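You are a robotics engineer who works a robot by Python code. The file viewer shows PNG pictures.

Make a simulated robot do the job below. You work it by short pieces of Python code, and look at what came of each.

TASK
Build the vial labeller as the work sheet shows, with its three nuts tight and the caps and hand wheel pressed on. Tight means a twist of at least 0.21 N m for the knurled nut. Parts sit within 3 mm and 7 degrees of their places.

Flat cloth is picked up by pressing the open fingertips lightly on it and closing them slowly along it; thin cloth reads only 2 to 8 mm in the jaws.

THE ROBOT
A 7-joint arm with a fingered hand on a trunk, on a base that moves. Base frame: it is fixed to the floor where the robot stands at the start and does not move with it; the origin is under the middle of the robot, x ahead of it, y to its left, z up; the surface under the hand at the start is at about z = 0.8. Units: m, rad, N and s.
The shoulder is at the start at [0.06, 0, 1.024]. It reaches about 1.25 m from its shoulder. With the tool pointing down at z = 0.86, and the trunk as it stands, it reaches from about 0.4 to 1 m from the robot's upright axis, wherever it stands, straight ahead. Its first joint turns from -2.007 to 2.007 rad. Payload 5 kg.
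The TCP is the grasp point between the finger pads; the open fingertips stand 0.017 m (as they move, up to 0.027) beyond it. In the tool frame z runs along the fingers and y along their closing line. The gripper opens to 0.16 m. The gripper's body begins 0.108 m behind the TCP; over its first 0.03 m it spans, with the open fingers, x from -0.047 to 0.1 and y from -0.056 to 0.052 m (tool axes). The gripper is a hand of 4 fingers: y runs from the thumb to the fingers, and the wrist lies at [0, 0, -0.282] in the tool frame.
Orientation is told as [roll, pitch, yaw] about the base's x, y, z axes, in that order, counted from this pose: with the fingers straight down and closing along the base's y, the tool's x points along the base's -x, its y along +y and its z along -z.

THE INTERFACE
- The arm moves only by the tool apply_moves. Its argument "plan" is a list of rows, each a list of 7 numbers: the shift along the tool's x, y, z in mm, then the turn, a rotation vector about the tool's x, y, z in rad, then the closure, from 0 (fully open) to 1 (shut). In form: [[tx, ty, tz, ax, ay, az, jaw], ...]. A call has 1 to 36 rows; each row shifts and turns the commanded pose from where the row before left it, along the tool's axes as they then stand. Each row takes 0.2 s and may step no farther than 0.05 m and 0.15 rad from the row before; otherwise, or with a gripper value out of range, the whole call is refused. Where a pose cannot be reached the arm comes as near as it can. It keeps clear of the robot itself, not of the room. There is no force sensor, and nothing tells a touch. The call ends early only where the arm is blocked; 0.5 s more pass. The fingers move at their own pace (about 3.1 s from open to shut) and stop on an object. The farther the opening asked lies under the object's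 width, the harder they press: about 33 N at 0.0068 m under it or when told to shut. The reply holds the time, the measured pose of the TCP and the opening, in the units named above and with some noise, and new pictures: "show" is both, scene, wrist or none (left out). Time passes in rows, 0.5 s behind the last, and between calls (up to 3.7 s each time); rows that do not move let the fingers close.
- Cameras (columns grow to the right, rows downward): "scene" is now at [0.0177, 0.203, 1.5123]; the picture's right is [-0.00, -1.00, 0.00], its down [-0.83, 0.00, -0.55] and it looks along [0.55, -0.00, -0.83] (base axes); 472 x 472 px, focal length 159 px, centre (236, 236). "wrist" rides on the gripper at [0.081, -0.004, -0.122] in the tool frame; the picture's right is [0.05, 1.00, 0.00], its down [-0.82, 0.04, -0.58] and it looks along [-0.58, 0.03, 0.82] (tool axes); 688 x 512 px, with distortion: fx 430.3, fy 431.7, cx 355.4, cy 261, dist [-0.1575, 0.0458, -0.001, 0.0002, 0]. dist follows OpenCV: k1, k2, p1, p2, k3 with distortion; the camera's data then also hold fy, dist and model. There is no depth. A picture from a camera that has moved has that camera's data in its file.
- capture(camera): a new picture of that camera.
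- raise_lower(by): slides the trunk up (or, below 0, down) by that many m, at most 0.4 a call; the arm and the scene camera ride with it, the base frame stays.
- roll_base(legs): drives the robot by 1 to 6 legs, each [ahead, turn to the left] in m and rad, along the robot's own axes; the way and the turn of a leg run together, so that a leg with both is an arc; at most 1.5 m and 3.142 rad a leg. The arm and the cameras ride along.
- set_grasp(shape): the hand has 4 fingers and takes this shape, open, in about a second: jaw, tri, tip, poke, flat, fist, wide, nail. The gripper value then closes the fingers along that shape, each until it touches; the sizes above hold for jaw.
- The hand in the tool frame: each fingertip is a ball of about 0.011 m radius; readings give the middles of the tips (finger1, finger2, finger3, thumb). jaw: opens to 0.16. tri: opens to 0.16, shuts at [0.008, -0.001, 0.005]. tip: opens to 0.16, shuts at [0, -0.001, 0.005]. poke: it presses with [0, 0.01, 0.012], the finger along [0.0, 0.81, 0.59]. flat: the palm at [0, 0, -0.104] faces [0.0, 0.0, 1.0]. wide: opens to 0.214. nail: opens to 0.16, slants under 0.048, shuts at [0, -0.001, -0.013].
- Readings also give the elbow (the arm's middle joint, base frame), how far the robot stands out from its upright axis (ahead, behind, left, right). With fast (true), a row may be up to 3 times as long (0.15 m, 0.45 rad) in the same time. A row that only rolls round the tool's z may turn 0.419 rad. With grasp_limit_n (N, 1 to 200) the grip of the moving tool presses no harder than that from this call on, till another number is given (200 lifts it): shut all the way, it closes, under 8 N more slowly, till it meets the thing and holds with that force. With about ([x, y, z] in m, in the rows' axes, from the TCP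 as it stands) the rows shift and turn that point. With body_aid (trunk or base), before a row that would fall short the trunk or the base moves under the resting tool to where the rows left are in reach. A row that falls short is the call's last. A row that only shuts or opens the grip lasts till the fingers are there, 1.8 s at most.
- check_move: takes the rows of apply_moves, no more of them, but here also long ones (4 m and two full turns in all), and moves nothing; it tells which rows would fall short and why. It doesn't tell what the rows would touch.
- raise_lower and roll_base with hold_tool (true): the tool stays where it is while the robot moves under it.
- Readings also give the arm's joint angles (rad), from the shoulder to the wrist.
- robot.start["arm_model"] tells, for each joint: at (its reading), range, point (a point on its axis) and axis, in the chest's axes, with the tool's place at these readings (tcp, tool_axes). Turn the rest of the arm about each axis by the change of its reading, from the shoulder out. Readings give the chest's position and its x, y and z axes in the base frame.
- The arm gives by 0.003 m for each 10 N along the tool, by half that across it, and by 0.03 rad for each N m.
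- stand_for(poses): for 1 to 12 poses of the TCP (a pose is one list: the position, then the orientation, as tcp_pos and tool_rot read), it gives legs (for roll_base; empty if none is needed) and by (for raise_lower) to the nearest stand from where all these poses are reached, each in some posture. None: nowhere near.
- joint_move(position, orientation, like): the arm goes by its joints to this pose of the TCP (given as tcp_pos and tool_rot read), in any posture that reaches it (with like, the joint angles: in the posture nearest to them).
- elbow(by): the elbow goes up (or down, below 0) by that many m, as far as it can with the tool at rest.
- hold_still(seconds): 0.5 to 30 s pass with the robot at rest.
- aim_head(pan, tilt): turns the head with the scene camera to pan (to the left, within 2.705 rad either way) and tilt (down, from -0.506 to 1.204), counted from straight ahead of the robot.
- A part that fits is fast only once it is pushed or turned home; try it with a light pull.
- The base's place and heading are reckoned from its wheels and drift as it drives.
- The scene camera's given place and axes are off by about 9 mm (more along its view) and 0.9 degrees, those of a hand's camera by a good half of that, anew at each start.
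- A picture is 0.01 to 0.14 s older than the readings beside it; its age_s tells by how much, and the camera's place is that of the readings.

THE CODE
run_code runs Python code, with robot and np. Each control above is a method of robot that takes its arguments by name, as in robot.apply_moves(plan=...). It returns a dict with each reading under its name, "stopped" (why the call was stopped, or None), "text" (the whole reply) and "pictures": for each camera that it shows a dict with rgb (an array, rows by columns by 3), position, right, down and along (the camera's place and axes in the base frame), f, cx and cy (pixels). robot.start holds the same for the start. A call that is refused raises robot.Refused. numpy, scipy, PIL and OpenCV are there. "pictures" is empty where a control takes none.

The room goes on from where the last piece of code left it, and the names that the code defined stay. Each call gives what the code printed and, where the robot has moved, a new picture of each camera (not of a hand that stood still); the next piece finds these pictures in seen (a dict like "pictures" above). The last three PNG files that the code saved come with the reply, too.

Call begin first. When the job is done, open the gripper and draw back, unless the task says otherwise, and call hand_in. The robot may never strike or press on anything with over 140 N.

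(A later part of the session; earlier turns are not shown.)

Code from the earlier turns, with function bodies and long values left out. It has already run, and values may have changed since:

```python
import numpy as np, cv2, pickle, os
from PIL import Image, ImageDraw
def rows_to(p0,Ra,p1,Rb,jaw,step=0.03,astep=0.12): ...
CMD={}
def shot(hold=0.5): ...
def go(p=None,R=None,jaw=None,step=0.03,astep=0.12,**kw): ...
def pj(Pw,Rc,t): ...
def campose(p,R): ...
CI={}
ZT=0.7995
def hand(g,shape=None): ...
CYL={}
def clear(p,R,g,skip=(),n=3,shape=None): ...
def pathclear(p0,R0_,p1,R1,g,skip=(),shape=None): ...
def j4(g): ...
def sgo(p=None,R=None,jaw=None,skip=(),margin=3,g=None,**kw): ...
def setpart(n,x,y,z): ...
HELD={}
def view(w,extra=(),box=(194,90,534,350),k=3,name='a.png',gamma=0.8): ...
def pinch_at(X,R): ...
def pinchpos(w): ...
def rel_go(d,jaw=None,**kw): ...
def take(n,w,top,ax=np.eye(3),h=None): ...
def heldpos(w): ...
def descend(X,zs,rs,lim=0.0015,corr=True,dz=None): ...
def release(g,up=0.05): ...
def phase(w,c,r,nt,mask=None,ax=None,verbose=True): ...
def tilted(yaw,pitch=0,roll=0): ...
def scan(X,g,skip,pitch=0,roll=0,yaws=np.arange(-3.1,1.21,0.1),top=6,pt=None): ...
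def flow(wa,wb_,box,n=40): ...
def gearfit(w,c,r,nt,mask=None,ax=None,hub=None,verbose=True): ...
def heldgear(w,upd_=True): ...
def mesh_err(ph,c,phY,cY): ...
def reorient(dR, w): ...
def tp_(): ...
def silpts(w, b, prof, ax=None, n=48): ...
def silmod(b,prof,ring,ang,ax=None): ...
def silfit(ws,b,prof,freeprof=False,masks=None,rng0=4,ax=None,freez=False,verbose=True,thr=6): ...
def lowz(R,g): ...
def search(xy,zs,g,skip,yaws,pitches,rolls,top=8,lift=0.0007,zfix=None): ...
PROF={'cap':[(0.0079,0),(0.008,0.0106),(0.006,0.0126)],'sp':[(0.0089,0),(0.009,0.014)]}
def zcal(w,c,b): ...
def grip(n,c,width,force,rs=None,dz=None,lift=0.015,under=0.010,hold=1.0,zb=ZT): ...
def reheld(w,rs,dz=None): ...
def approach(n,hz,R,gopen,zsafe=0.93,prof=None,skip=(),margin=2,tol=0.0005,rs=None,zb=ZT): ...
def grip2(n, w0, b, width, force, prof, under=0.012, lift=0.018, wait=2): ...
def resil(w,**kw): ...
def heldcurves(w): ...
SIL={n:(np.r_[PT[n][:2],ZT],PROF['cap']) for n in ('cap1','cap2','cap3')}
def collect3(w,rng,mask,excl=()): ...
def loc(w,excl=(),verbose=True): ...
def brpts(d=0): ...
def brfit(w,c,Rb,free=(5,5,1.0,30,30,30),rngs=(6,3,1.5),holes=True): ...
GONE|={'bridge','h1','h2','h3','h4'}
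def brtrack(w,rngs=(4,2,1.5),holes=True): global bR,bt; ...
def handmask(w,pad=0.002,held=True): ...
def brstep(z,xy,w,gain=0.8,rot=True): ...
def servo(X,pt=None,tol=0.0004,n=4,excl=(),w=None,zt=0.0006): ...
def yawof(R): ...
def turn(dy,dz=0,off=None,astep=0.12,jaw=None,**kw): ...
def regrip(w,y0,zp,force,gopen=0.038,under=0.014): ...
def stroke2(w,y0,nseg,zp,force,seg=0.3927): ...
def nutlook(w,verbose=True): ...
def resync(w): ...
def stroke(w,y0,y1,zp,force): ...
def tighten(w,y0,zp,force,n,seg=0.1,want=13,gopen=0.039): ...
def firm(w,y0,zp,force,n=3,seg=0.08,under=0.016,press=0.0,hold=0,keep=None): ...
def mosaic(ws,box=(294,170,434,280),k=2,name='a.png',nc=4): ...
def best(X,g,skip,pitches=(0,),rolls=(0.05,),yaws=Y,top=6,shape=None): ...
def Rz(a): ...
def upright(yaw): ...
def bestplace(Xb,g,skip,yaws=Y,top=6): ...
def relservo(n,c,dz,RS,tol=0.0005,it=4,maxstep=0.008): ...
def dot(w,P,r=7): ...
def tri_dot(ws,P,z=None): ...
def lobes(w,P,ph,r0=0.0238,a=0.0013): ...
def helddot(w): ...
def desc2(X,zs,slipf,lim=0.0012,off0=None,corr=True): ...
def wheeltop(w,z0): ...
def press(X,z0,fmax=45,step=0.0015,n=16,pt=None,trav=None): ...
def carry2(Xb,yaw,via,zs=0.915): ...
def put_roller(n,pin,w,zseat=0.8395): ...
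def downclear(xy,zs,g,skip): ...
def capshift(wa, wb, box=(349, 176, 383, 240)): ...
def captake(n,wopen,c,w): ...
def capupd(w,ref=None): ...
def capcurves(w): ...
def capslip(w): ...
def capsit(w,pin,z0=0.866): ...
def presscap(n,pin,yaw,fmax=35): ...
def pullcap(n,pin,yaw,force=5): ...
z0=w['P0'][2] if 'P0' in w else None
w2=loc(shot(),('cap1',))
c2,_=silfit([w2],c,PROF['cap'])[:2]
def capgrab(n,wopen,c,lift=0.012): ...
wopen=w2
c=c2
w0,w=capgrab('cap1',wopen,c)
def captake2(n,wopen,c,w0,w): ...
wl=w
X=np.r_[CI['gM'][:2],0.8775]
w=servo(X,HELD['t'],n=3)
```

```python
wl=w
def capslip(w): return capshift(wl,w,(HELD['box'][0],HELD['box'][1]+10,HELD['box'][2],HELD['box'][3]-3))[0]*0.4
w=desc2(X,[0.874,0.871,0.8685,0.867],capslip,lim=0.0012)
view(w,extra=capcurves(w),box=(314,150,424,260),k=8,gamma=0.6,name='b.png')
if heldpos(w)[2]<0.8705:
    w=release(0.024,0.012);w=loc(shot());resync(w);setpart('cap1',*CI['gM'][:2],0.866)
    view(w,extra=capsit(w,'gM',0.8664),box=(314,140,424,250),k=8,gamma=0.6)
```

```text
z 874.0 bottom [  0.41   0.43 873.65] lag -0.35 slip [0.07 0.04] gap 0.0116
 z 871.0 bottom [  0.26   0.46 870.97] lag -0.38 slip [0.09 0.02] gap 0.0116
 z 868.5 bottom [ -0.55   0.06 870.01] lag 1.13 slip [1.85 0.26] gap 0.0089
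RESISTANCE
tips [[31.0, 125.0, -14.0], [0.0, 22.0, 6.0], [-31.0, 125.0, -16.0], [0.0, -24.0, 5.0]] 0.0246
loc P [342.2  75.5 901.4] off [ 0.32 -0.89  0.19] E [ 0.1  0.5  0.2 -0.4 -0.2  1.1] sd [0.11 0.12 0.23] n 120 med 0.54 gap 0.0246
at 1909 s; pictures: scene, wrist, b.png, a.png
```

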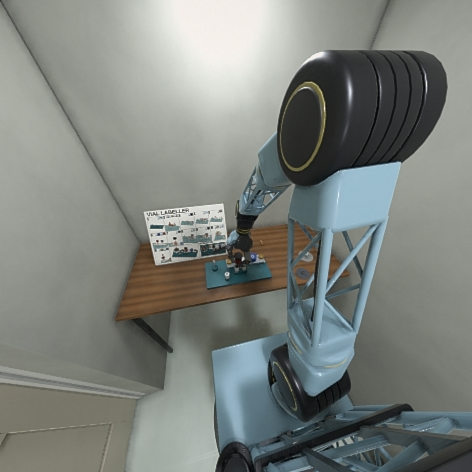

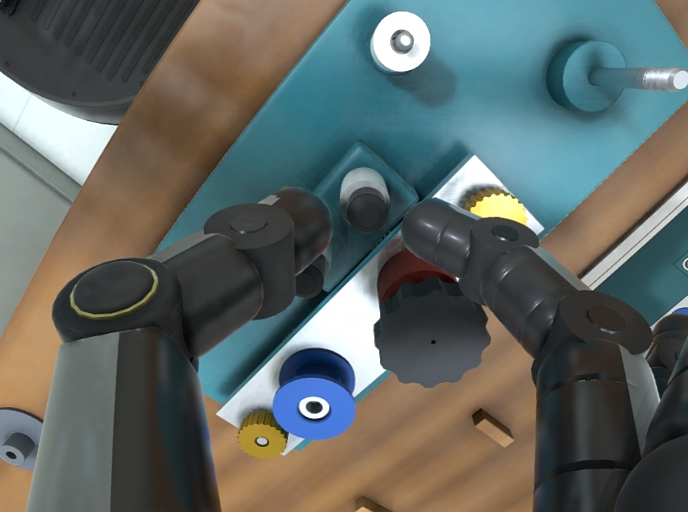

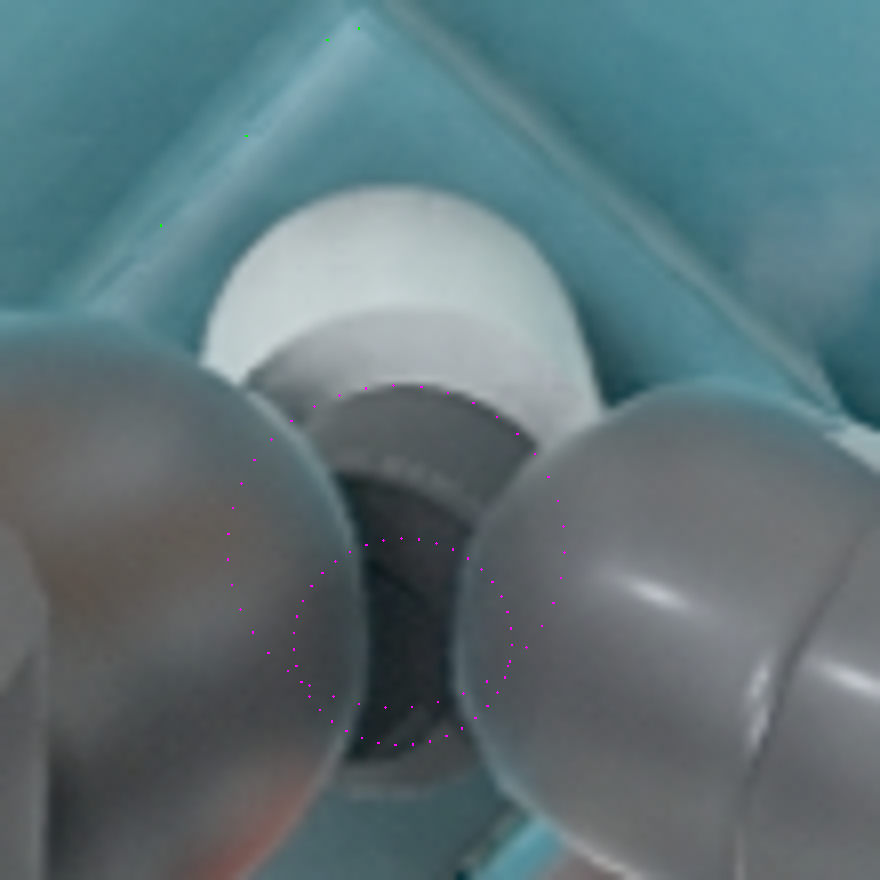

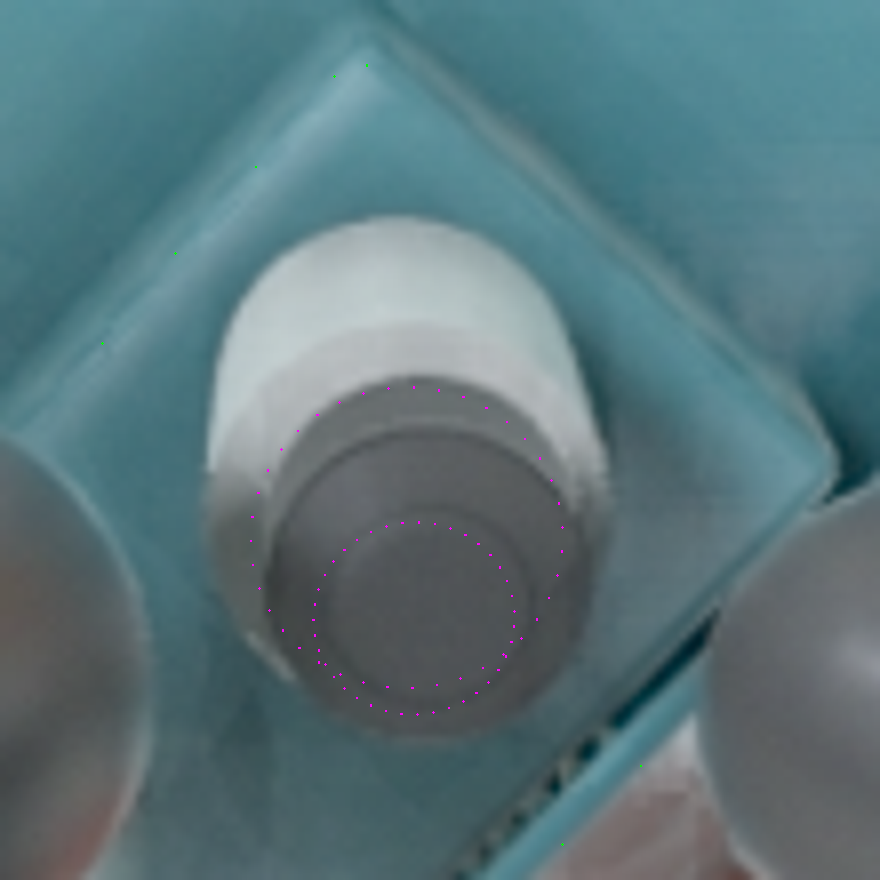

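```python
w=presscap('cap1','gM',-0.92)
def pullcap2(n,pin,yaw):
    w=pullcap(n,pin,yaw);wa=w;rel_go([0,0,0.003],step=0.001);w=loc(shot(),verbose=False);print(pinchpos(w),w['gap']);wb=w
    go(jaw=j4(0.024));w=loc(shot(1.0),verbose=False)
    Image.fromarray(np.hstack([np.array(view(x,extra=capsit(x,pin,0.8665),name=None,box=(324,150,414,260),k=4,gamma=0.6)) for x in (wa,wb,w)])).save('c.png')
    rel_go([0,0,0.07],step=0.01);w=loc(shot());resync(w);return w
w=pullcap2('cap1','gM',-0.92)
```

```text
[(4.1, 'wr2', 'tnail'), (12.4, 'wheel', 'finger2'), (12.7, 'cap3', 'thumb')]
loc P [343.9  76.1 908.1] off [0.26 0.32 0.3 ] E [ 0.1 -0.1 -0.2  0.1  0.2  0.4] sd [0.13 0.09 0.21] n 108 med 0.31 gap 0.0
 servo err [ 0.04 -0.73 -0.39]
 servo err [ 0.25  0.16 -0.01]
 pinch [-0.4, -0.07, 891.14] lag -0.37 F~-1 tips [[0.3, 7.2, 5.4], [0.5, -9.5, 3.0]]
 pinch [-0.26, -0.17, 890.12] lag 0.11 F~0 tips [[0.3, 7.2, 5.4], [0.5, -9.5, 3.0]]
 pinch [-0.17, -0.03, 889.65] lag 1.13 F~4 tips [[0.3, 7.2, 5.4], [0.5, -9.5, 3.0]]
 pinch [-0.03, -0.12, 889.44] lag 2.42 F~8 tips [[-0.2, 8.7, 6.8], [0.5, -9.5, 3.0]]
 pinch [-0.23, -0.39, 888.86] lag 3.34 F~11 tips [[-0.2, 8.7, 6.8], [0.1, -7.6, 3.0]]
 pinch [-0.34, -0.32, 888.77] lag 4.76 F~16 tips [[-0.2, 8.7, 6.8], [0.1, -7.6, 3.0]]
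 pinch [-0.44, -0.3, 888.66] lag 6.15 F~20 tips [[-0.2, 8.7, 6.8], [0.1, -7.6, 3.0]]
 pinch [-0.54, -0.35, 888.74] lag 7.73 F~26 tips [[-0.2, 8.7, 6.8], [0.1, -7.6, 3.0]]
 pinch [-0.61, -0.36, 888.66] lag 9.15 F~30 tips [[-0.2, 8.7, 6.8], [0.1, -7.6, 3.0]]
 pinch [-0.52, -0.37, 888.64] lag 10.63 F~35 tips [[-0.2, 8.7, 6.8], [0.1, -7.6, 3.0]]
loc P [344.   76.1 905.8] off [0.41 0.64 0.5 ] E [-0.1  0.3 -0.2 -0.5  0.4  0.6] sd [0.13 0.09 0.18] n 125 med 0.44 gap 0.0232
[(4.4, 'wr2', 'thumb'), (9.6, 'cap3', 'thumb'), (9.6, 'wr3', 'thumb')]
 servo err [-0.08 -0.24 -0.14]
gap 0.0115 pinch [342.49  75.06 875.8 ]
pinch [342.47  75.06 875.92] lag -0.87 0.0115
pinch [342.5   74.98 876.93] lag -0.86 0.0113
pinch [342.5   75.03 877.32] lag -1.48 0.0113
[0.3425 0.0751 0.8813] 0.0112
loc P [342.3  75.5 955.6] off [-0.72  0.07 -0.97] E [ 0.5  0.5 -0.7 -0.1  0.1  0.9] sd [0.15 0.13 0.24] n 153 med 0.34 gap 0.0216
at 1945 s; pictures: scene, wrist, b.png, a.png, c.png
```

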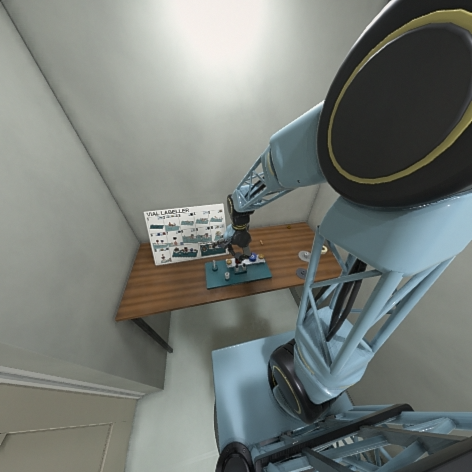

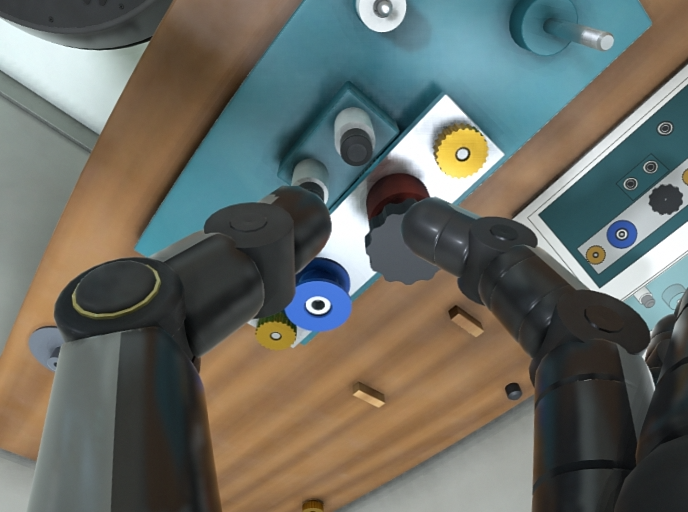

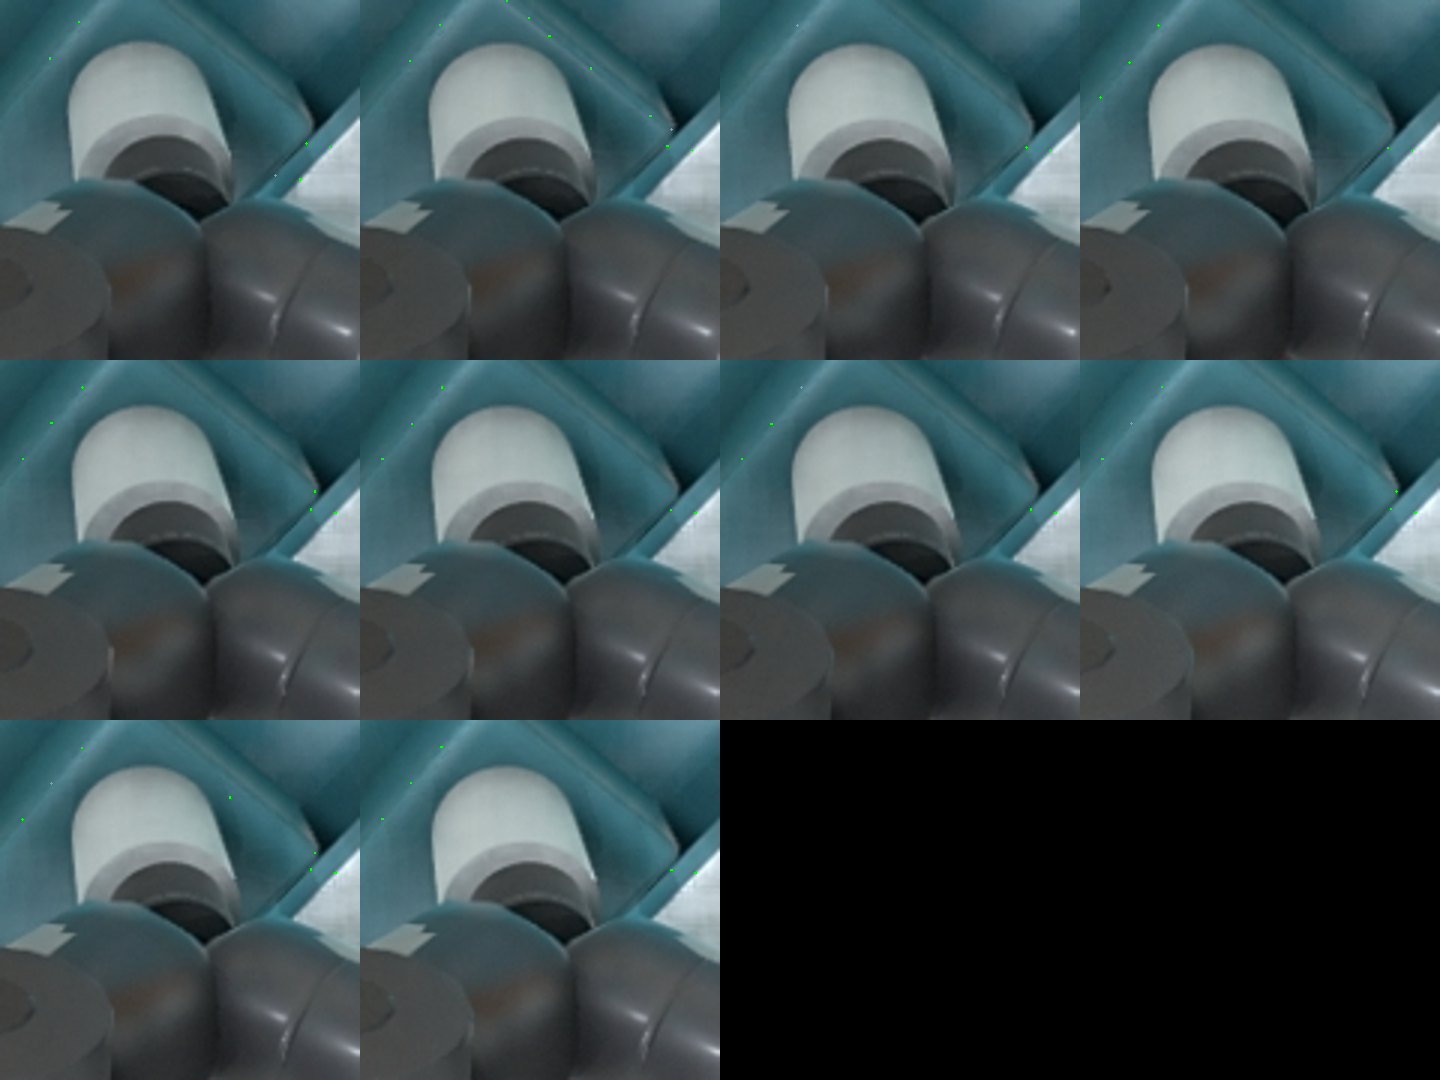

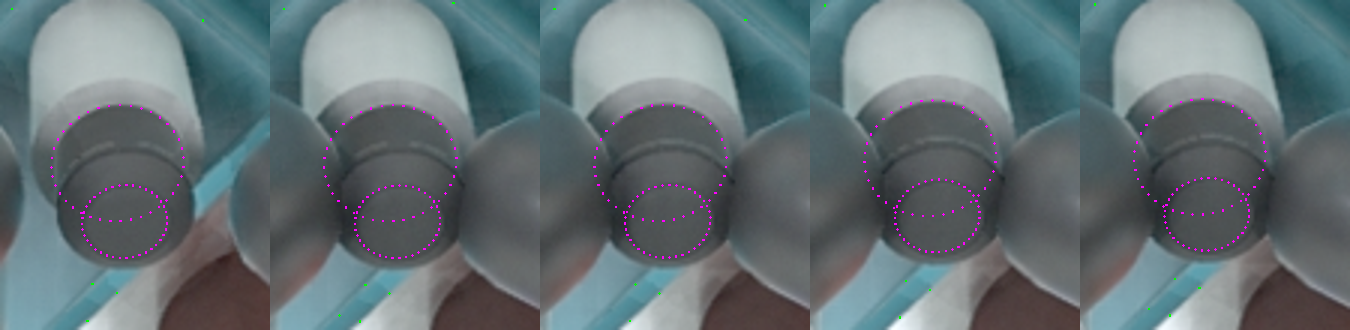

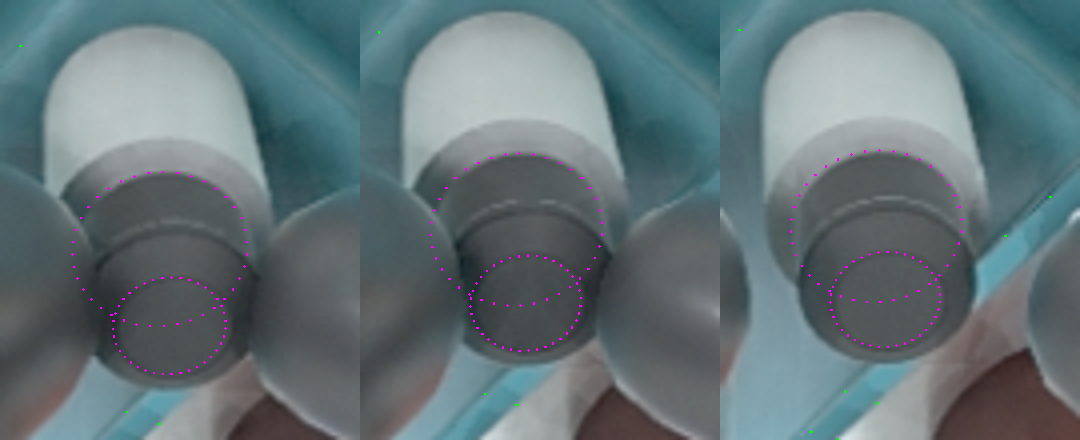

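```python
print('cap2');o=best([*CYL['cap2'][0][:2],0.8148],0.024,('cap2','table'),pitches=(0.4,0.45,0.5,0.55),rolls=(0,),yaws=np.arange(-3.8,-3.0,0.05),top=12)
for p_ in (0.45,0.5):
    print('gL',p_);o=best([*CI['gL'][:2],0.881],0.022,('gL','wr1','bossG'),pitches=(p_,),rolls=(0,),yaws=np.arange(-3.2,1.35,0.1),top=10)
def reach(ps):
    p,R=CMD['p'],CMD['R'];rows=[]
    for q,Q in ps: rows+=rows_to(p,R,np.array(q),Q,0.8,0.5,1.0);p,R=np.array(q),Q
    return robot.check_move(plan=[list(map(float,x)) for x in rows])['text'].split('\n')[0]
R=tilted(-3.35,0.5,0)
print(reach([([0.48,-0.06,0.95],tilted(-2.0,0.2,0)),(pinch_at([0.6,-0.04,0.9],R),R),(pinch_at([0.6635,-0.036,0.815],R),R)]))
for y in (1.2,-0.1,0.1):
    R=tilted(y,0.5,0);print(y,reach([(pinch_at([0.33,0.1,0.93],R),R),(pinch_at([*CI['gL'][:2],0.881],R),R)]))
```

```text
cap2
   ((20.2, 'wallB', 'cam'), -3.3, 0.55, 0)
   ((20.1, 'wallB', 'cam'), -3.35, 0.55, 0)
   ((20.0, 'wallB', 'cam'), -3.4, 0.55, 0)
   ((19.8, 'wallB', 'cam'), -3.45, 0.55, 0)
   ((17.2, 'wallB', 'spareD'), -3.25, 0.55, 0)
   ((15.8, 'st1', 'spare'), -3.5, 0.55, 0)
   ((12.7, 'wallB', 'cam'), -3.25, 0.5, 0)
   ((12.6, 'wallB', 'cam'), -3.3, 0.5, 0)
   ((12.6, 'wallB', 'cam'), -3.35, 0.5, 0)
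   ((12.5, 'wallB', 'cam'), -3.4, 0.5, 0)
   ((12.5, 'wallB', 'cam'), -3.45, 0.5, 0)
   ((12.5, 'wallB', 'cam'), -3.5, 0.5, 0)
gL 0.45
   ((29.3, 'wr2', 'tnail'), 1.3, 0.45, 0)
   ((27.5, 'wr2', 'tnail'), 1.2, 0.45, 0)
   ((26.1, 'wr2', 'tnail'), 1.1, 0.45, 0)
   ((25.1, 'cap1', 'thumb'), 1.0, 0.45, 0)
   ((23.2, 'cap1', 'thumb'), 0.9, 0.45, 0)
   ((21.1, 'cap1', 'thumb'), 0.8, 0.45, 0)
   ((19.4, 'cap1', 'thumb'), 0.7, 0.45, 0)
   ((18.2, 'cap1', 'thumb2'), -0.1, 0.45, 0)
   ((17.7, 'cap1', 'thumb'), 0.6, 0.45, 0)
   ((16.6, 'cap1', 'thumb2'), 0.0, 0.45, 0)
gL 0.5
   ((29.0, 'wr2', 'tnail'), 1.3, 0.5, 0)
   ((27.2, 'wr2', 'tnail'), 1.2, 0.5, 0)
   ((25.9, 'wr2', 'tnail'), 1.1, 0.5, 0)
   ((25.0, 'wr2', 'tnail'), 1.0, 0.5, 0)
   ((23.4, 'cap1', 'thumb'), 0.9, 0.5, 0)
   ((21.3, 'cap1', 'thumb'), 0.8, 0.5, 0)
   ((19.5, 'cap1', 'thumb'), 0.7, 0.5, 0)
   ((17.8, 'cap1', 'thumb'), 0.6, 0.5, 0)
   ((16.2, 'cap1', 'thumb2'), 0.5, 0.5, 0)
   ((15.7, 'cap1', 'thumb2'), 0.0, 0.5, 0)
every row is in reach
1.2 every row is in reach
-0.1 every row is in reach
0.1 every row is in reach
at 1945 s; pictures: scene, wrist
```

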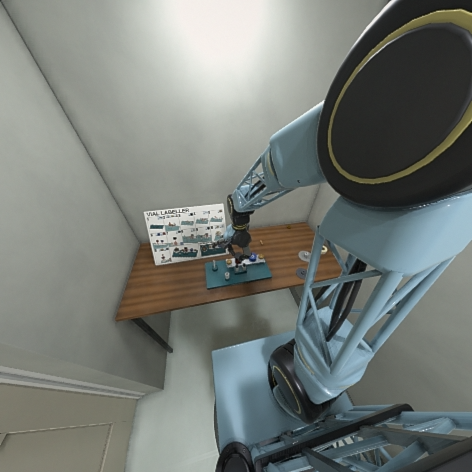

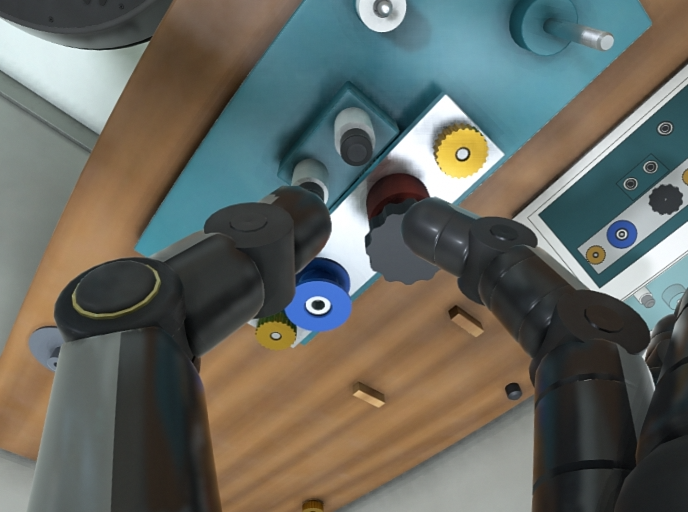

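```python
sgo([0.46,-0.04,0.96],tilted(-2.0,0.2,0),astep=0.12)
R=tilted(-3.35,0.55,0)
sgo(pinch_at([0.58,-0.04,0.92],R),R,jaw=j4(0.024),astep=0.1)
w=loc(shot());print(w['roff'],w['q']);resync(w)
hz=ZT+lowz(R,0.024)+0.0003;print(hz)
w,c=approach('cap2',hz,R,0.024,zsafe=0.87,prof=PROF['cap'],tol=0.0004)
print(c,w['roff']);view(w,box=(304,160,424,270),k=8,gamma=0.6)
```

```text
loc P [577.2 -40.5 924.7] off [-0.08 -0.44  0.44] E [ 0.5 -0.7 -0.6 -0.3 -0.4  0.2] sd [0.19 0.16 0.26] n 70 med 0.2 gap 0.0217
[-0.005  -0.0015  0.0002] [-0.496  0.396 -0.611  2.077  0.567  0.216  1.244]
0.8143883152502902
no landmarks 8
no landmarks 4
no landmarks 2.2
no landmarks 1.5
loc P [659.  -35.5 837. ] off [-1.8   0.49  0.65] E [0. 0. 0. 0. 0. 0.] sd [0.5 0.5 0.5] n 1 med 0.0 gap 0.0217
sil [662.62 -35.65 799.5 ] d [-0.84  0.25  0.  ]  n 48 med 0.09
no landmarks 8
no landmarks 4
no landmarks 2.2
no landmarks 1.5
sil [662.86 -36.31 799.5 ] d [ 0.24 -0.66 -0.  ]  n 48 med 0.11
 err [-0.31  0.84 -0.87] off [-1.3 -1.  -0.5] sd [0.5 0.5 0.5]
no landmarks 8
no landmarks 4
no landmarks 2.2
no landmarks 1.5
sil [663.   -36.14 799.5 ] d [0.14 0.17 0.  ]  n 48 med 0.08
 err [-0.6  -0.19 -1.42] off [-0.6 -0.5  0.9] sd [0.5 0.5 0.5]
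 (no further down)
no landmarks 8
no landmarks 4
no landmarks 2.2
no landmarks 1.5
sil [663.16 -36.26 799.5 ] d [ 0.17 -0.12 -0.  ]  n 48 med 0.09
 err [ 0.33 -0.45 -0.67] off [-0.9 -0.2  0.2] sd [0.5 0.5 0.5]
 (no further down)
no landmarks 8
no landmarks 4
no landmarks 2.2
no landmarks 1.5
sil [663.17 -36.23 799.5 ] d [ 0.01  0.03 -0.  ]  n 48 med 0.1
 err [ 0.3  -0.45 -0.67] off [-1.1  0.2  0.2] sd [0.5 0.5 0.5]
 (no further down)
[ 0.6632 -0.0362  0.7995] [ 0.0037 -0.0025 -0.0021]
at 1958 s; pictures: scene, wrist, a.png
```

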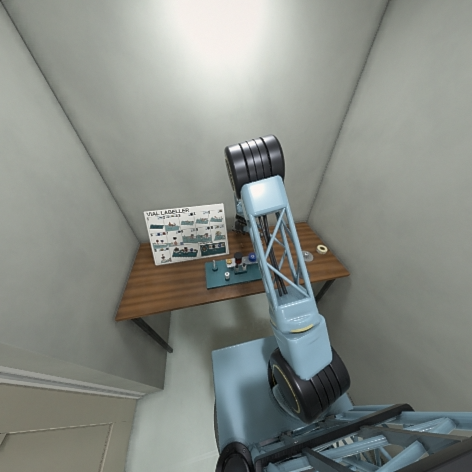

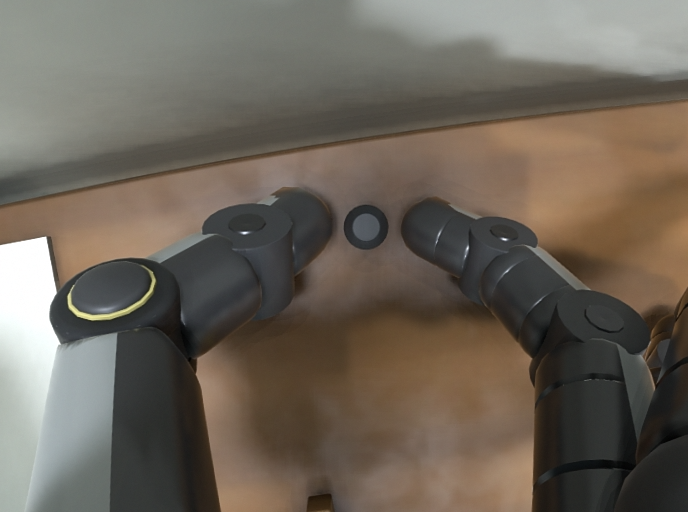

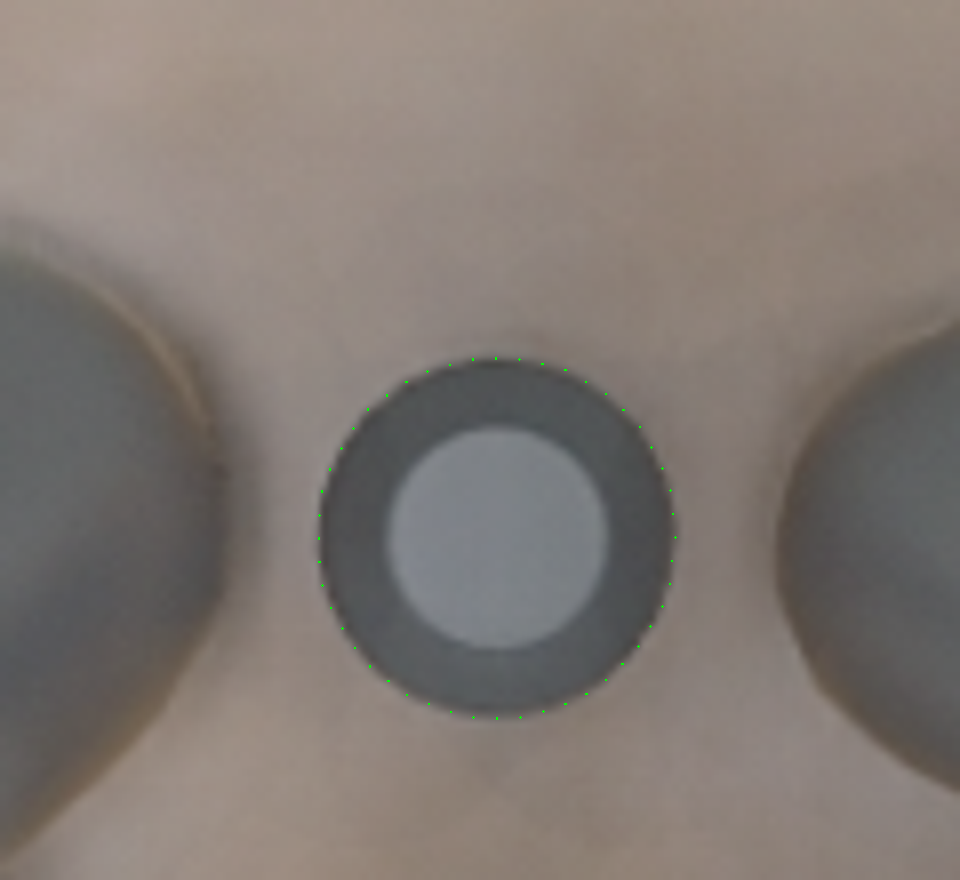

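```python
import io,contextlib
def qloc(w,ex=()):
    with contextlib.redirect_stdout(io.StringIO()): return loc(w,ex,False)
for i in range(3):
    zl=pinchpos(w)[2];rel_go([0,0,-0.0008]);w=qloc(shot(),('cap2',));c=silfit([w],c,PROF['cap'],verbose=False)[0]
    print('pinch',(pinchpos(w)*1000).round(2),'dz',round((pinchpos(w)[2]-zl)*1000,2),'off',(w['off']*1000).round(2),'err',((c-pinchpos(w))[:2]*1000).round(2))
    if w['off'][2]>0.0013: break
```

```text
pinch [663.19 -35.38 815.4 ] dz 0.34 off [-0.77  0.59  1.32] err [-0.22 -0.23]
at 1959 s; pictures: scene, wrist
```

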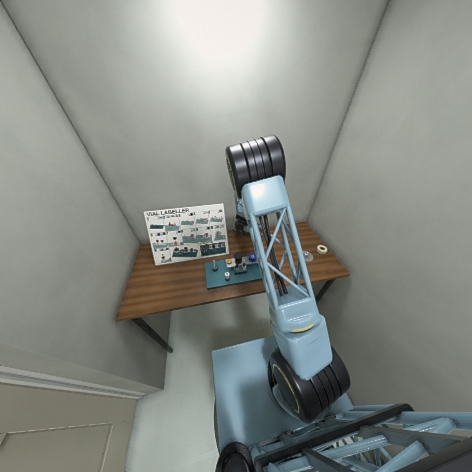

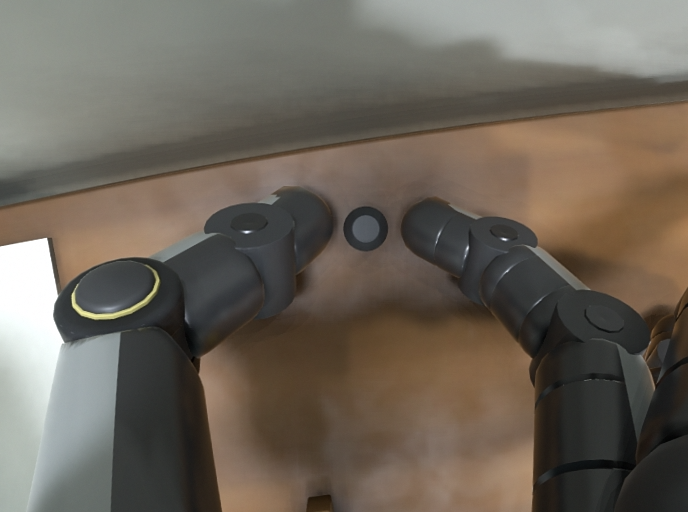

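```python
def scale_m(w,c):
    g=w['rgb'].astype(float).mean(2);r=g[280:300].mean(0)[30:75]   # right edge of the sheet's white foot
    r=g[255:275,30:75].mean(0);d=-np.diff(r);k=d.argmax();x=30.5+(np.arange(k-2,k+3)*d[k-2:k+3]).sum()/d[k-2:k+3].sum()
    u=pj(c+[0,0,0.0106],*campose(w['P'],w['Rt']));return u[0]-x
print(scale_m(w,c))
for i in range(2):
    rel_go([0,0,-0.0009]);w=qloc(shot(),('cap2',));c=silfit([w],c,PROF['cap'],verbose=False)[0]
    print('pinch',(pinchpos(w)*1000).round(2),'off',(w['off']*1000).round(2),'err',((c-pinchpos(w))[:2]*1000).round(2),'scale',round(scale_m(w,c),2))
    if w['off'][2]>0.0022: break
```

```text
313.61936714888714
pinch [663.27 -35.54 815.1 ] off [-0.69  0.44  1.92] err [-0.34 -0.43] scale 314.05
pinch [662.98 -35.29 814.55] off [-1.    0.69  2.27] err [-0.22 -0.12] scale 313.22
at 1961 s; pictures: scene, wrist
```

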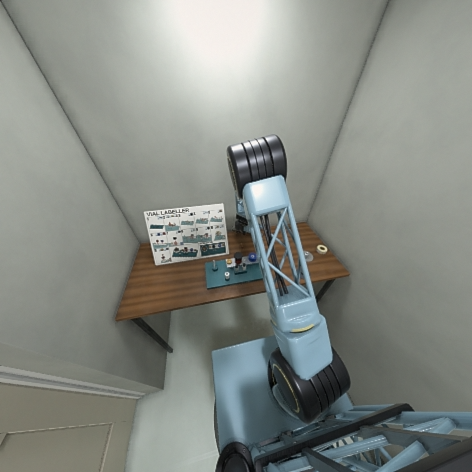

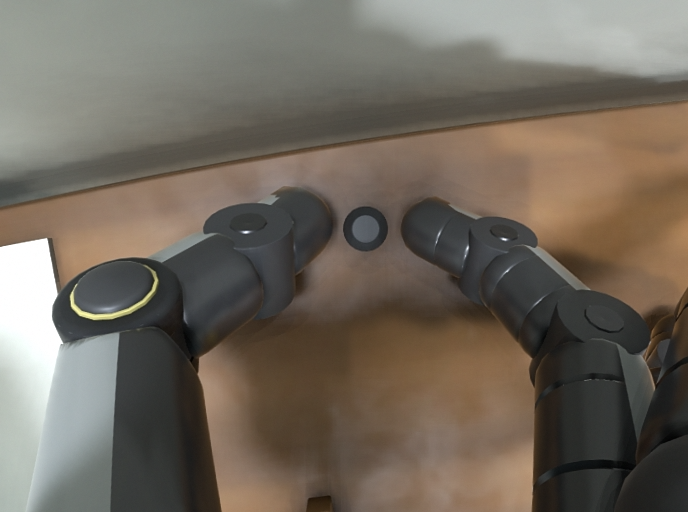

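```python
wopen=w
with contextlib.redirect_stdout(io.StringIO()) as f_: w0,w=capgrab('cap2',wopen,c,lift=0.02)
print('\n'.join(l for l in f_.getvalue().split('\n') if 'landmarks' not in l))
captake2('cap2',wopen,c,w0,w);wl=w
view(w,extra=capcurves(w),box=(314,170,424,280),k=6,gamma=0.6,name='b.png')
```

```text
loc P [661.2 -37.  820.4] off [-0.05 -0.97  3.84] E [0. 0. 0. 0. 0. 0.] sd [0.5 0.5 0.5] n 1 med 0.0 gap 0.0074
[[29.6, 110.6, -2.3], [0.3, 11.9, 6.9], [-29.8, 111.3, -4.2], [0.3, -20.2, 5.0]] 0.0074
loc P [659.6 -36.3 836.5] off [-1.68 -0.21 -0.02] E [0. 0. 0. 0. 0. 0.] sd [0.5 0.5 0.5] n 1 med 0.0 gap 0.0001
[[29.5, 120.5, -12.5], [-0.4, 7.6, 5.9], [-30.3, 122.2, -10.7], [0.4, -11.5, 3.9]] 0.0001

held bottom in tool [-8.09 -0.28 17.69]
closing shift [-6.62  2.  ] 0.94 [ 0.84 -2.36] lift shift (array([-11.44,   6.  ]), np.float64(0.27))
at 1965 s; pictures: scene, wrist, a.png, b.png
```

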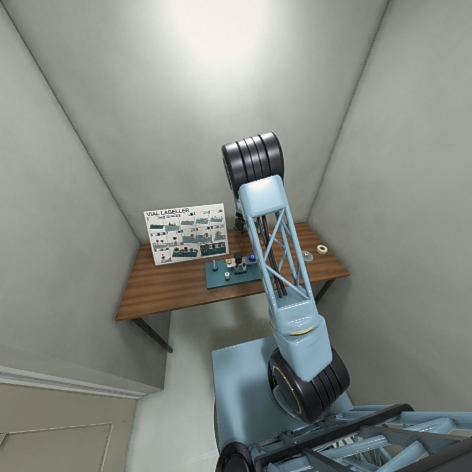

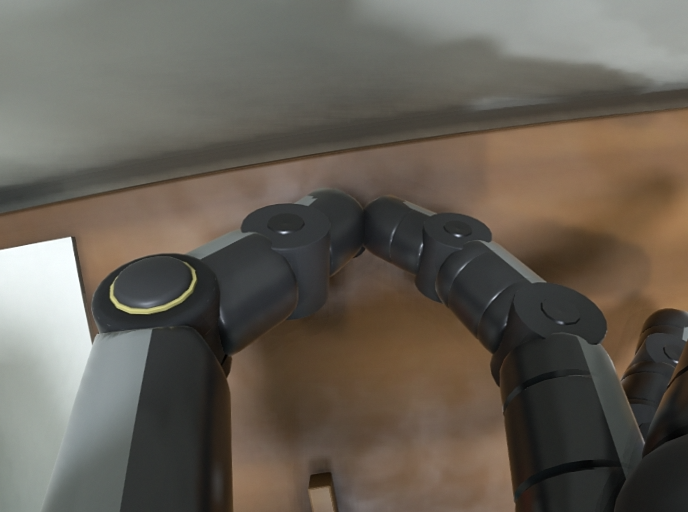

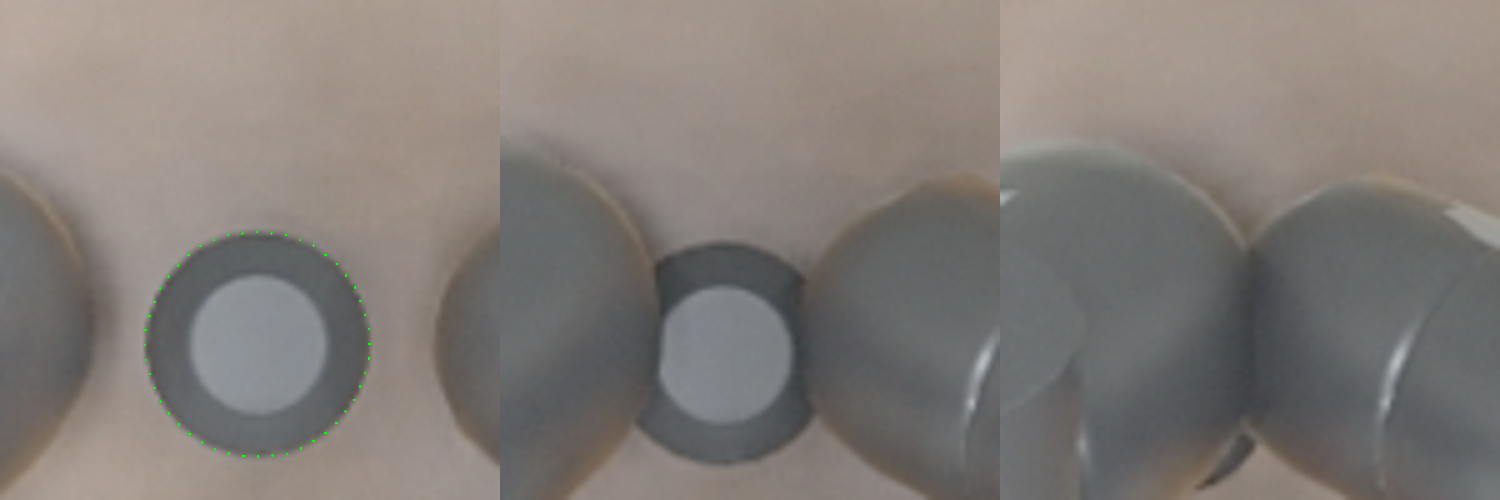

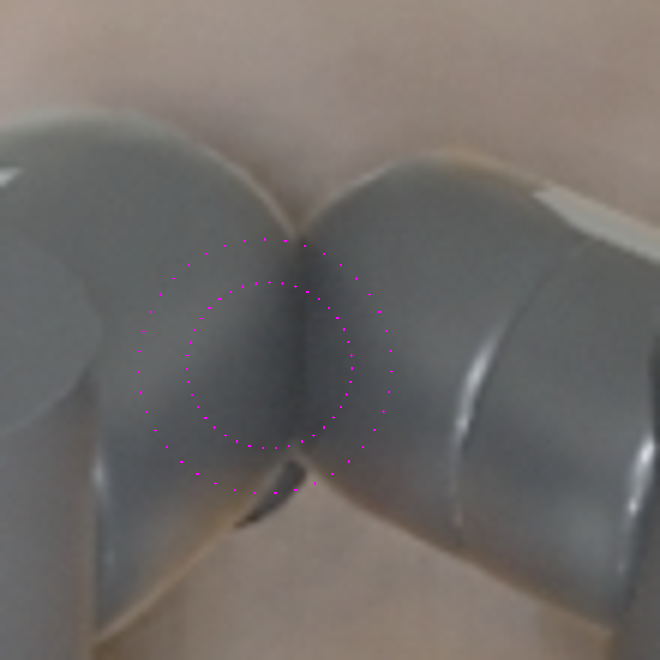

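```python
HELD.clear();GONE.discard('cap2');setpart('cap2',c[0],c[1],ZT)
go(jaw=j4(0.030));w=qloc(shot(1.0),('cap2',));resync(w)
c2=silfit([w],c+[-0.001,0.003,0],PROF['cap'],rng0=8)[0];print(c2,pinchpos(w))
view(w,box=(304,170,424,280),k=8,gamma=0.6)
```

```text
sil [660.27 -32.7  799.5 ] d [-1.49 -0.3  -0.  ]  n 19 med 0.83
[ 0.6603 -0.0327  0.7995] [ 0.6623 -0.0363  0.8322]
at 1967 s; pictures: scene, wrist, a.png
```

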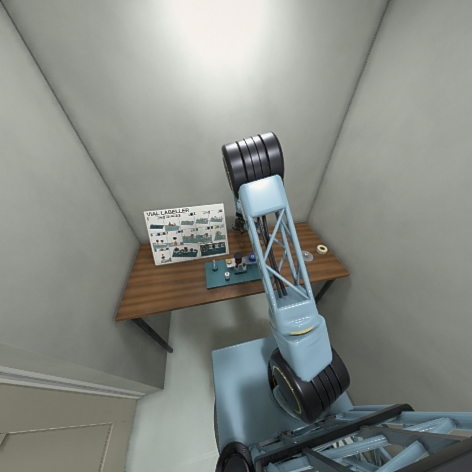

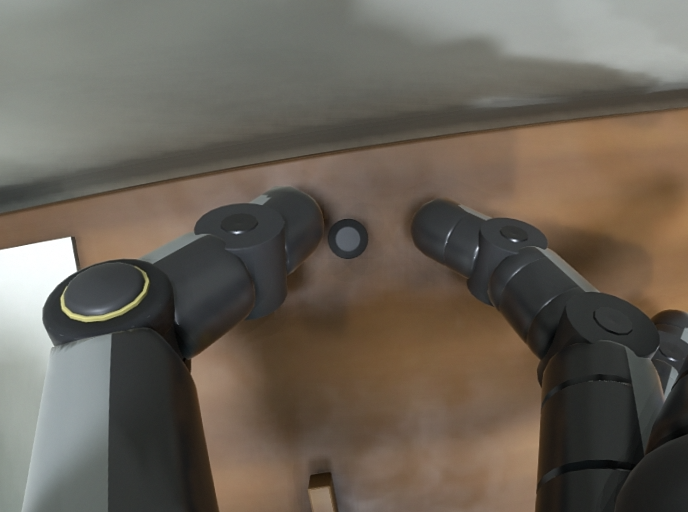

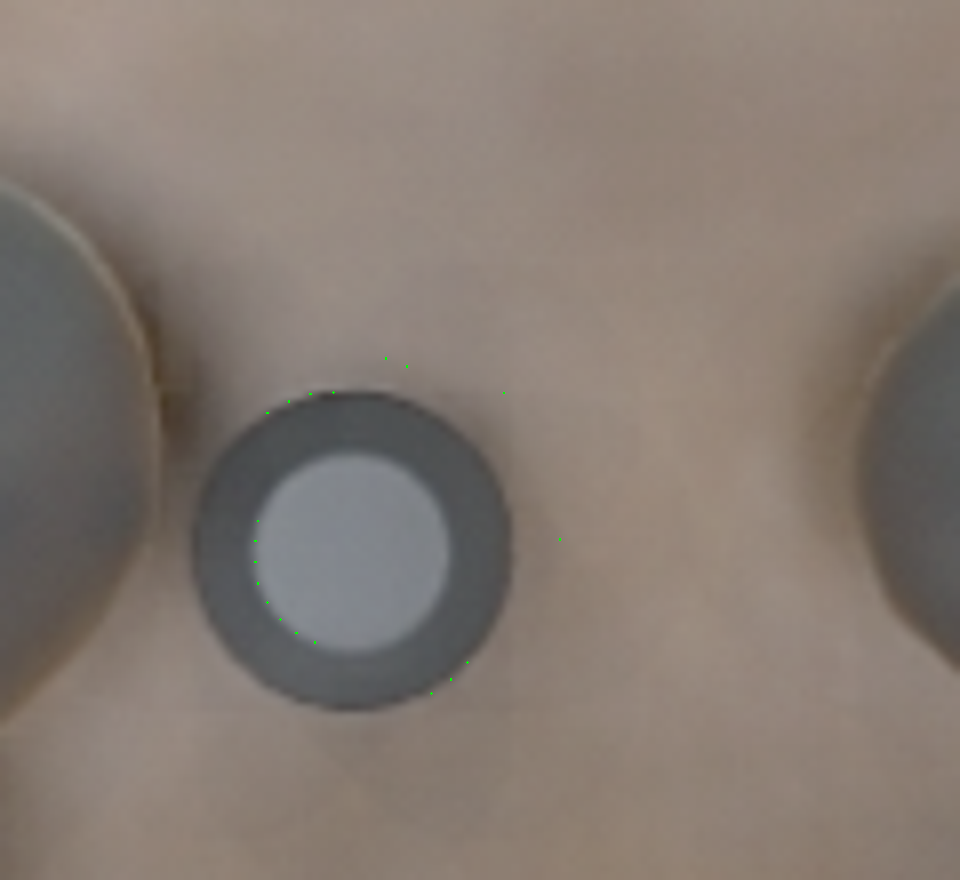

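```python
c2=silfit([w],c2+[0,0.003,0],PROF['cap'],rng0=4)[0];print(c2);setpart('cap2',c2[0],c2[1],ZT);SIL['cap2']=(c2.copy(),PROF['cap'])
def sheetclear(p,R,g):
    S,lab=hand(g);Q=S[:,:3]@R.T+p;r=S[:,3];out=[]
    n=np.array([np.cos(np.pi/6),0,-np.sin(np.pi/6)])      # board normal, board through (0.486,*,ZT)
    d=np.abs((Q-[0.486,0,ZT])@n)-0.004;dy=0.089-Q[:,1]
    D=np.hypot(np.clip(d,0,None),np.clip(dy,0,None))-r;k=D.argmin();out.append(('board',round(D[k]*1000,1),lab[k]))
    D=np.linalg.norm(np.c_[np.clip(Q[:,0]-0.675,0,None),np.clip(dy,0,None),np.clip(Q[:,2]-ZT-0.005,0,None)],axis=1)-r;k=D.argmin();out.append(('foot',round(D[k]*1000,1),lab[k]));return out
for p_ in (-0.15,-0.2,-0.25):
    for y in (-0.2,0,0.2,0.3,0.4,0.5):
        R=tilted(y,p_,0);p=pinch_at([c2[0],c2[1],0.8148],R);print(p_,y,clear(p,R,0.024,('cap2','table','sheet'),2),sheetclear(p,R,0.024))
```

```text
sil [659.37 -29.69 799.5 ] d [-0.9   0.02 -0.  ]  n 48 med 0.13
[ 0.6594 -0.0297  0.7995]
-0.15 -0.2 [(-27.3, 'sheet', 'spare'), (-15.0, 'wallB', 'spare')] [('board', np.float64(52.1), np.str_('wrist')), ('foot', np.float64(0.9), np.str_('spareM'))]
-0.15 0 [(-23.4, 'sheet', 'spare'), (6.9, 'wallB', 'spareD')] [('board', np.float64(60.5), np.str_('wrist')), ('foot', np.float64(2.1), np.str_('spareM'))]
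-0.15 0.2 [(-25.8, 'sheet', 'spare'), (11.0, 'wallB', 'palm')] [('board', np.float64(63.4), np.str_('spare')), ('foot', np.float64(7.2), np.str_('spareM'))]
-0.15 0.3 [(-24.9, 'sheet', 'spare'), (8.0, 'wallB', 'palm')] [('board', np.float64(58.5), np.str_('spare')), ('foot', np.float64(8.6), np.str_('spareD'))]
-0.15 0.4 [(-22.6, 'sheet', 'spare'), (5.1, 'wallB', 'palm')] [('board', np.float64(52.2), np.str_('spare')), ('foot', np.float64(9.1), np.str_('spareD'))]
-0.15 0.5 [(-18.9, 'sheet', 'spare'), (2.5, 'wallB', 'palm')] [('board', np.float64(44.3), np.str_('spare')), ('foot', np.float64(10.6), np.str_('spareM'))]
-0.2 -0.2 [(-27.4, 'sheet', 'spare'), (-14.2, 'wallB', 'spareM')] [('board', np.float64(52.9), np.str_('wrist')), ('foot', np.float64(-0.6), np.str_('spareM'))]
-0.2 0 [(-23.4, 'sheet', 'spare'), (7.1, 'wallB', 'spareD')] [('board', np.float64(61.8), np.str_('palm')), ('foot', np.float64(0.7), np.str_('spareM'))]
-0.2 0.2 [(-25.5, 'sheet', 'spare'), (17.5, 'wallB', 'palm')] [('board', np.float64(62.8), np.str_('spare')), ('foot', np.float64(6.3), np.str_('spareM'))]
-0.2 0.3 [(-24.5, 'sheet', 'spare'), (14.3, 'wallB', 'palm')] [('board', np.float64(58.3), np.str_('spare')), ('foot', np.float64(9.4), np.str_('spareD'))]
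-0.2 0.4 [(-22.1, 'sheet', 'spare'), (11.2, 'wallB', 'palm')] [('board', np.float64(52.4), np.str_('spare')), ('foot', np.float64(9.9), np.str_('spareD'))]
-0.2 0.5 [(-18.3, 'sheet', 'spare'), (8.3, 'wallB', 'palm')] [('board', np.float64(44.6), np.str_('spare')), ('foot', np.float64(11.3), np.str_('spareD'))]
-0.25 -0.2 [(-27.6, 'sheet', 'spare'), (-13.5, 'wallB', 'spareM')] [('board', np.float64(50.8), np.str_('palm')), ('foot', np.float64(-2.1), np.str_('spareM'))]
-0.25 0 [(-23.4, 'sheet', 'spare'), (7.4, 'wallB', 'spareD')] [('board', np.float64(61.0), np.str_('palm')), ('foot', np.float64(-0.6), np.str_('spareM'))]
-0.25 0.2 [(-25.2, 'sheet', 'spare'), (24.0, 'wallB', 'palm')] [('board', np.float64(62.3), np.str_('spare')), ('foot', np.float64(5.4), np.str_('spareM'))]
-0.25 0.3 [(-24.1, 'sheet', 'spare'), (20.6, 'wallB', 'palm')] [('board', np.float64(58.2), np.str_('spare')), ('foot', np.float64(10.3), np.str_('spareD'))]
-0.25 0.4 [(-21.5, 'sheet', 'spare'), (17.3, 'wallB', 'palm')] [('board', np.float64(52.6), np.str_('spare')), ('foot', np.float64(10.8), np.str_('spareD'))]
-0.25 0.5 [(-17.5, 'sheet', 'spare'), (14.1, 'wallB', 'palm')] [('board', np.float64(44.9), np.str_('spare')), ('foot', np.float64(12.1), np.str_('spareD'))]
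at 1967 s; pictures: none, as the robot has not moved
```

```python
clear0=clear;THIN=[False]
def clear(p,R,g,skip=(),n=3,shape=None):
    o=list(clear0(p,R,g,skip,n+1,shape))
    if THIN[0]: o=sorted([x for x in o if x[1]!='sheet']+[(float(d),nm,str(l)) for nm,d,l in sheetclear(np.array(p),R,g)])
    return o[:n]
sgo(CMD['p']+[-0.02,0,0.04],step=0.015,skip=('table','cap2'))
sgo(pinch_at([0.54,-0.08,0.93],CMD['R']),step=0.025)
sgo([0.50,-0.12,0.94],tilted(-2.0,0.2,0),astep=0.12)
sgo([0.50,-0.12,0.94],tilted(-0.7,0,0),astep=0.12)
R=tilted(0.35,-0.2,0)
sgo(pinch_at([0.60,-0.11,0.90],R),R,jaw=j4(0.024),astep=0.12)
sgo(pinch_at([0.65,-0.10,0.86],R),R,step=0.015)
w=qloc(shot(),('cap2',));print(w['roff'],w['off']);resync(w)
THIN[0]=True
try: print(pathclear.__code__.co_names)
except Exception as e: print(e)
```

```text
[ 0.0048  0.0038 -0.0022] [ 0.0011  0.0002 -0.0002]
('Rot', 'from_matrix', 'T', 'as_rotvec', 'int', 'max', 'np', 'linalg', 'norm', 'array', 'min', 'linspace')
at 1979 s; pictures: scene, wrist
```

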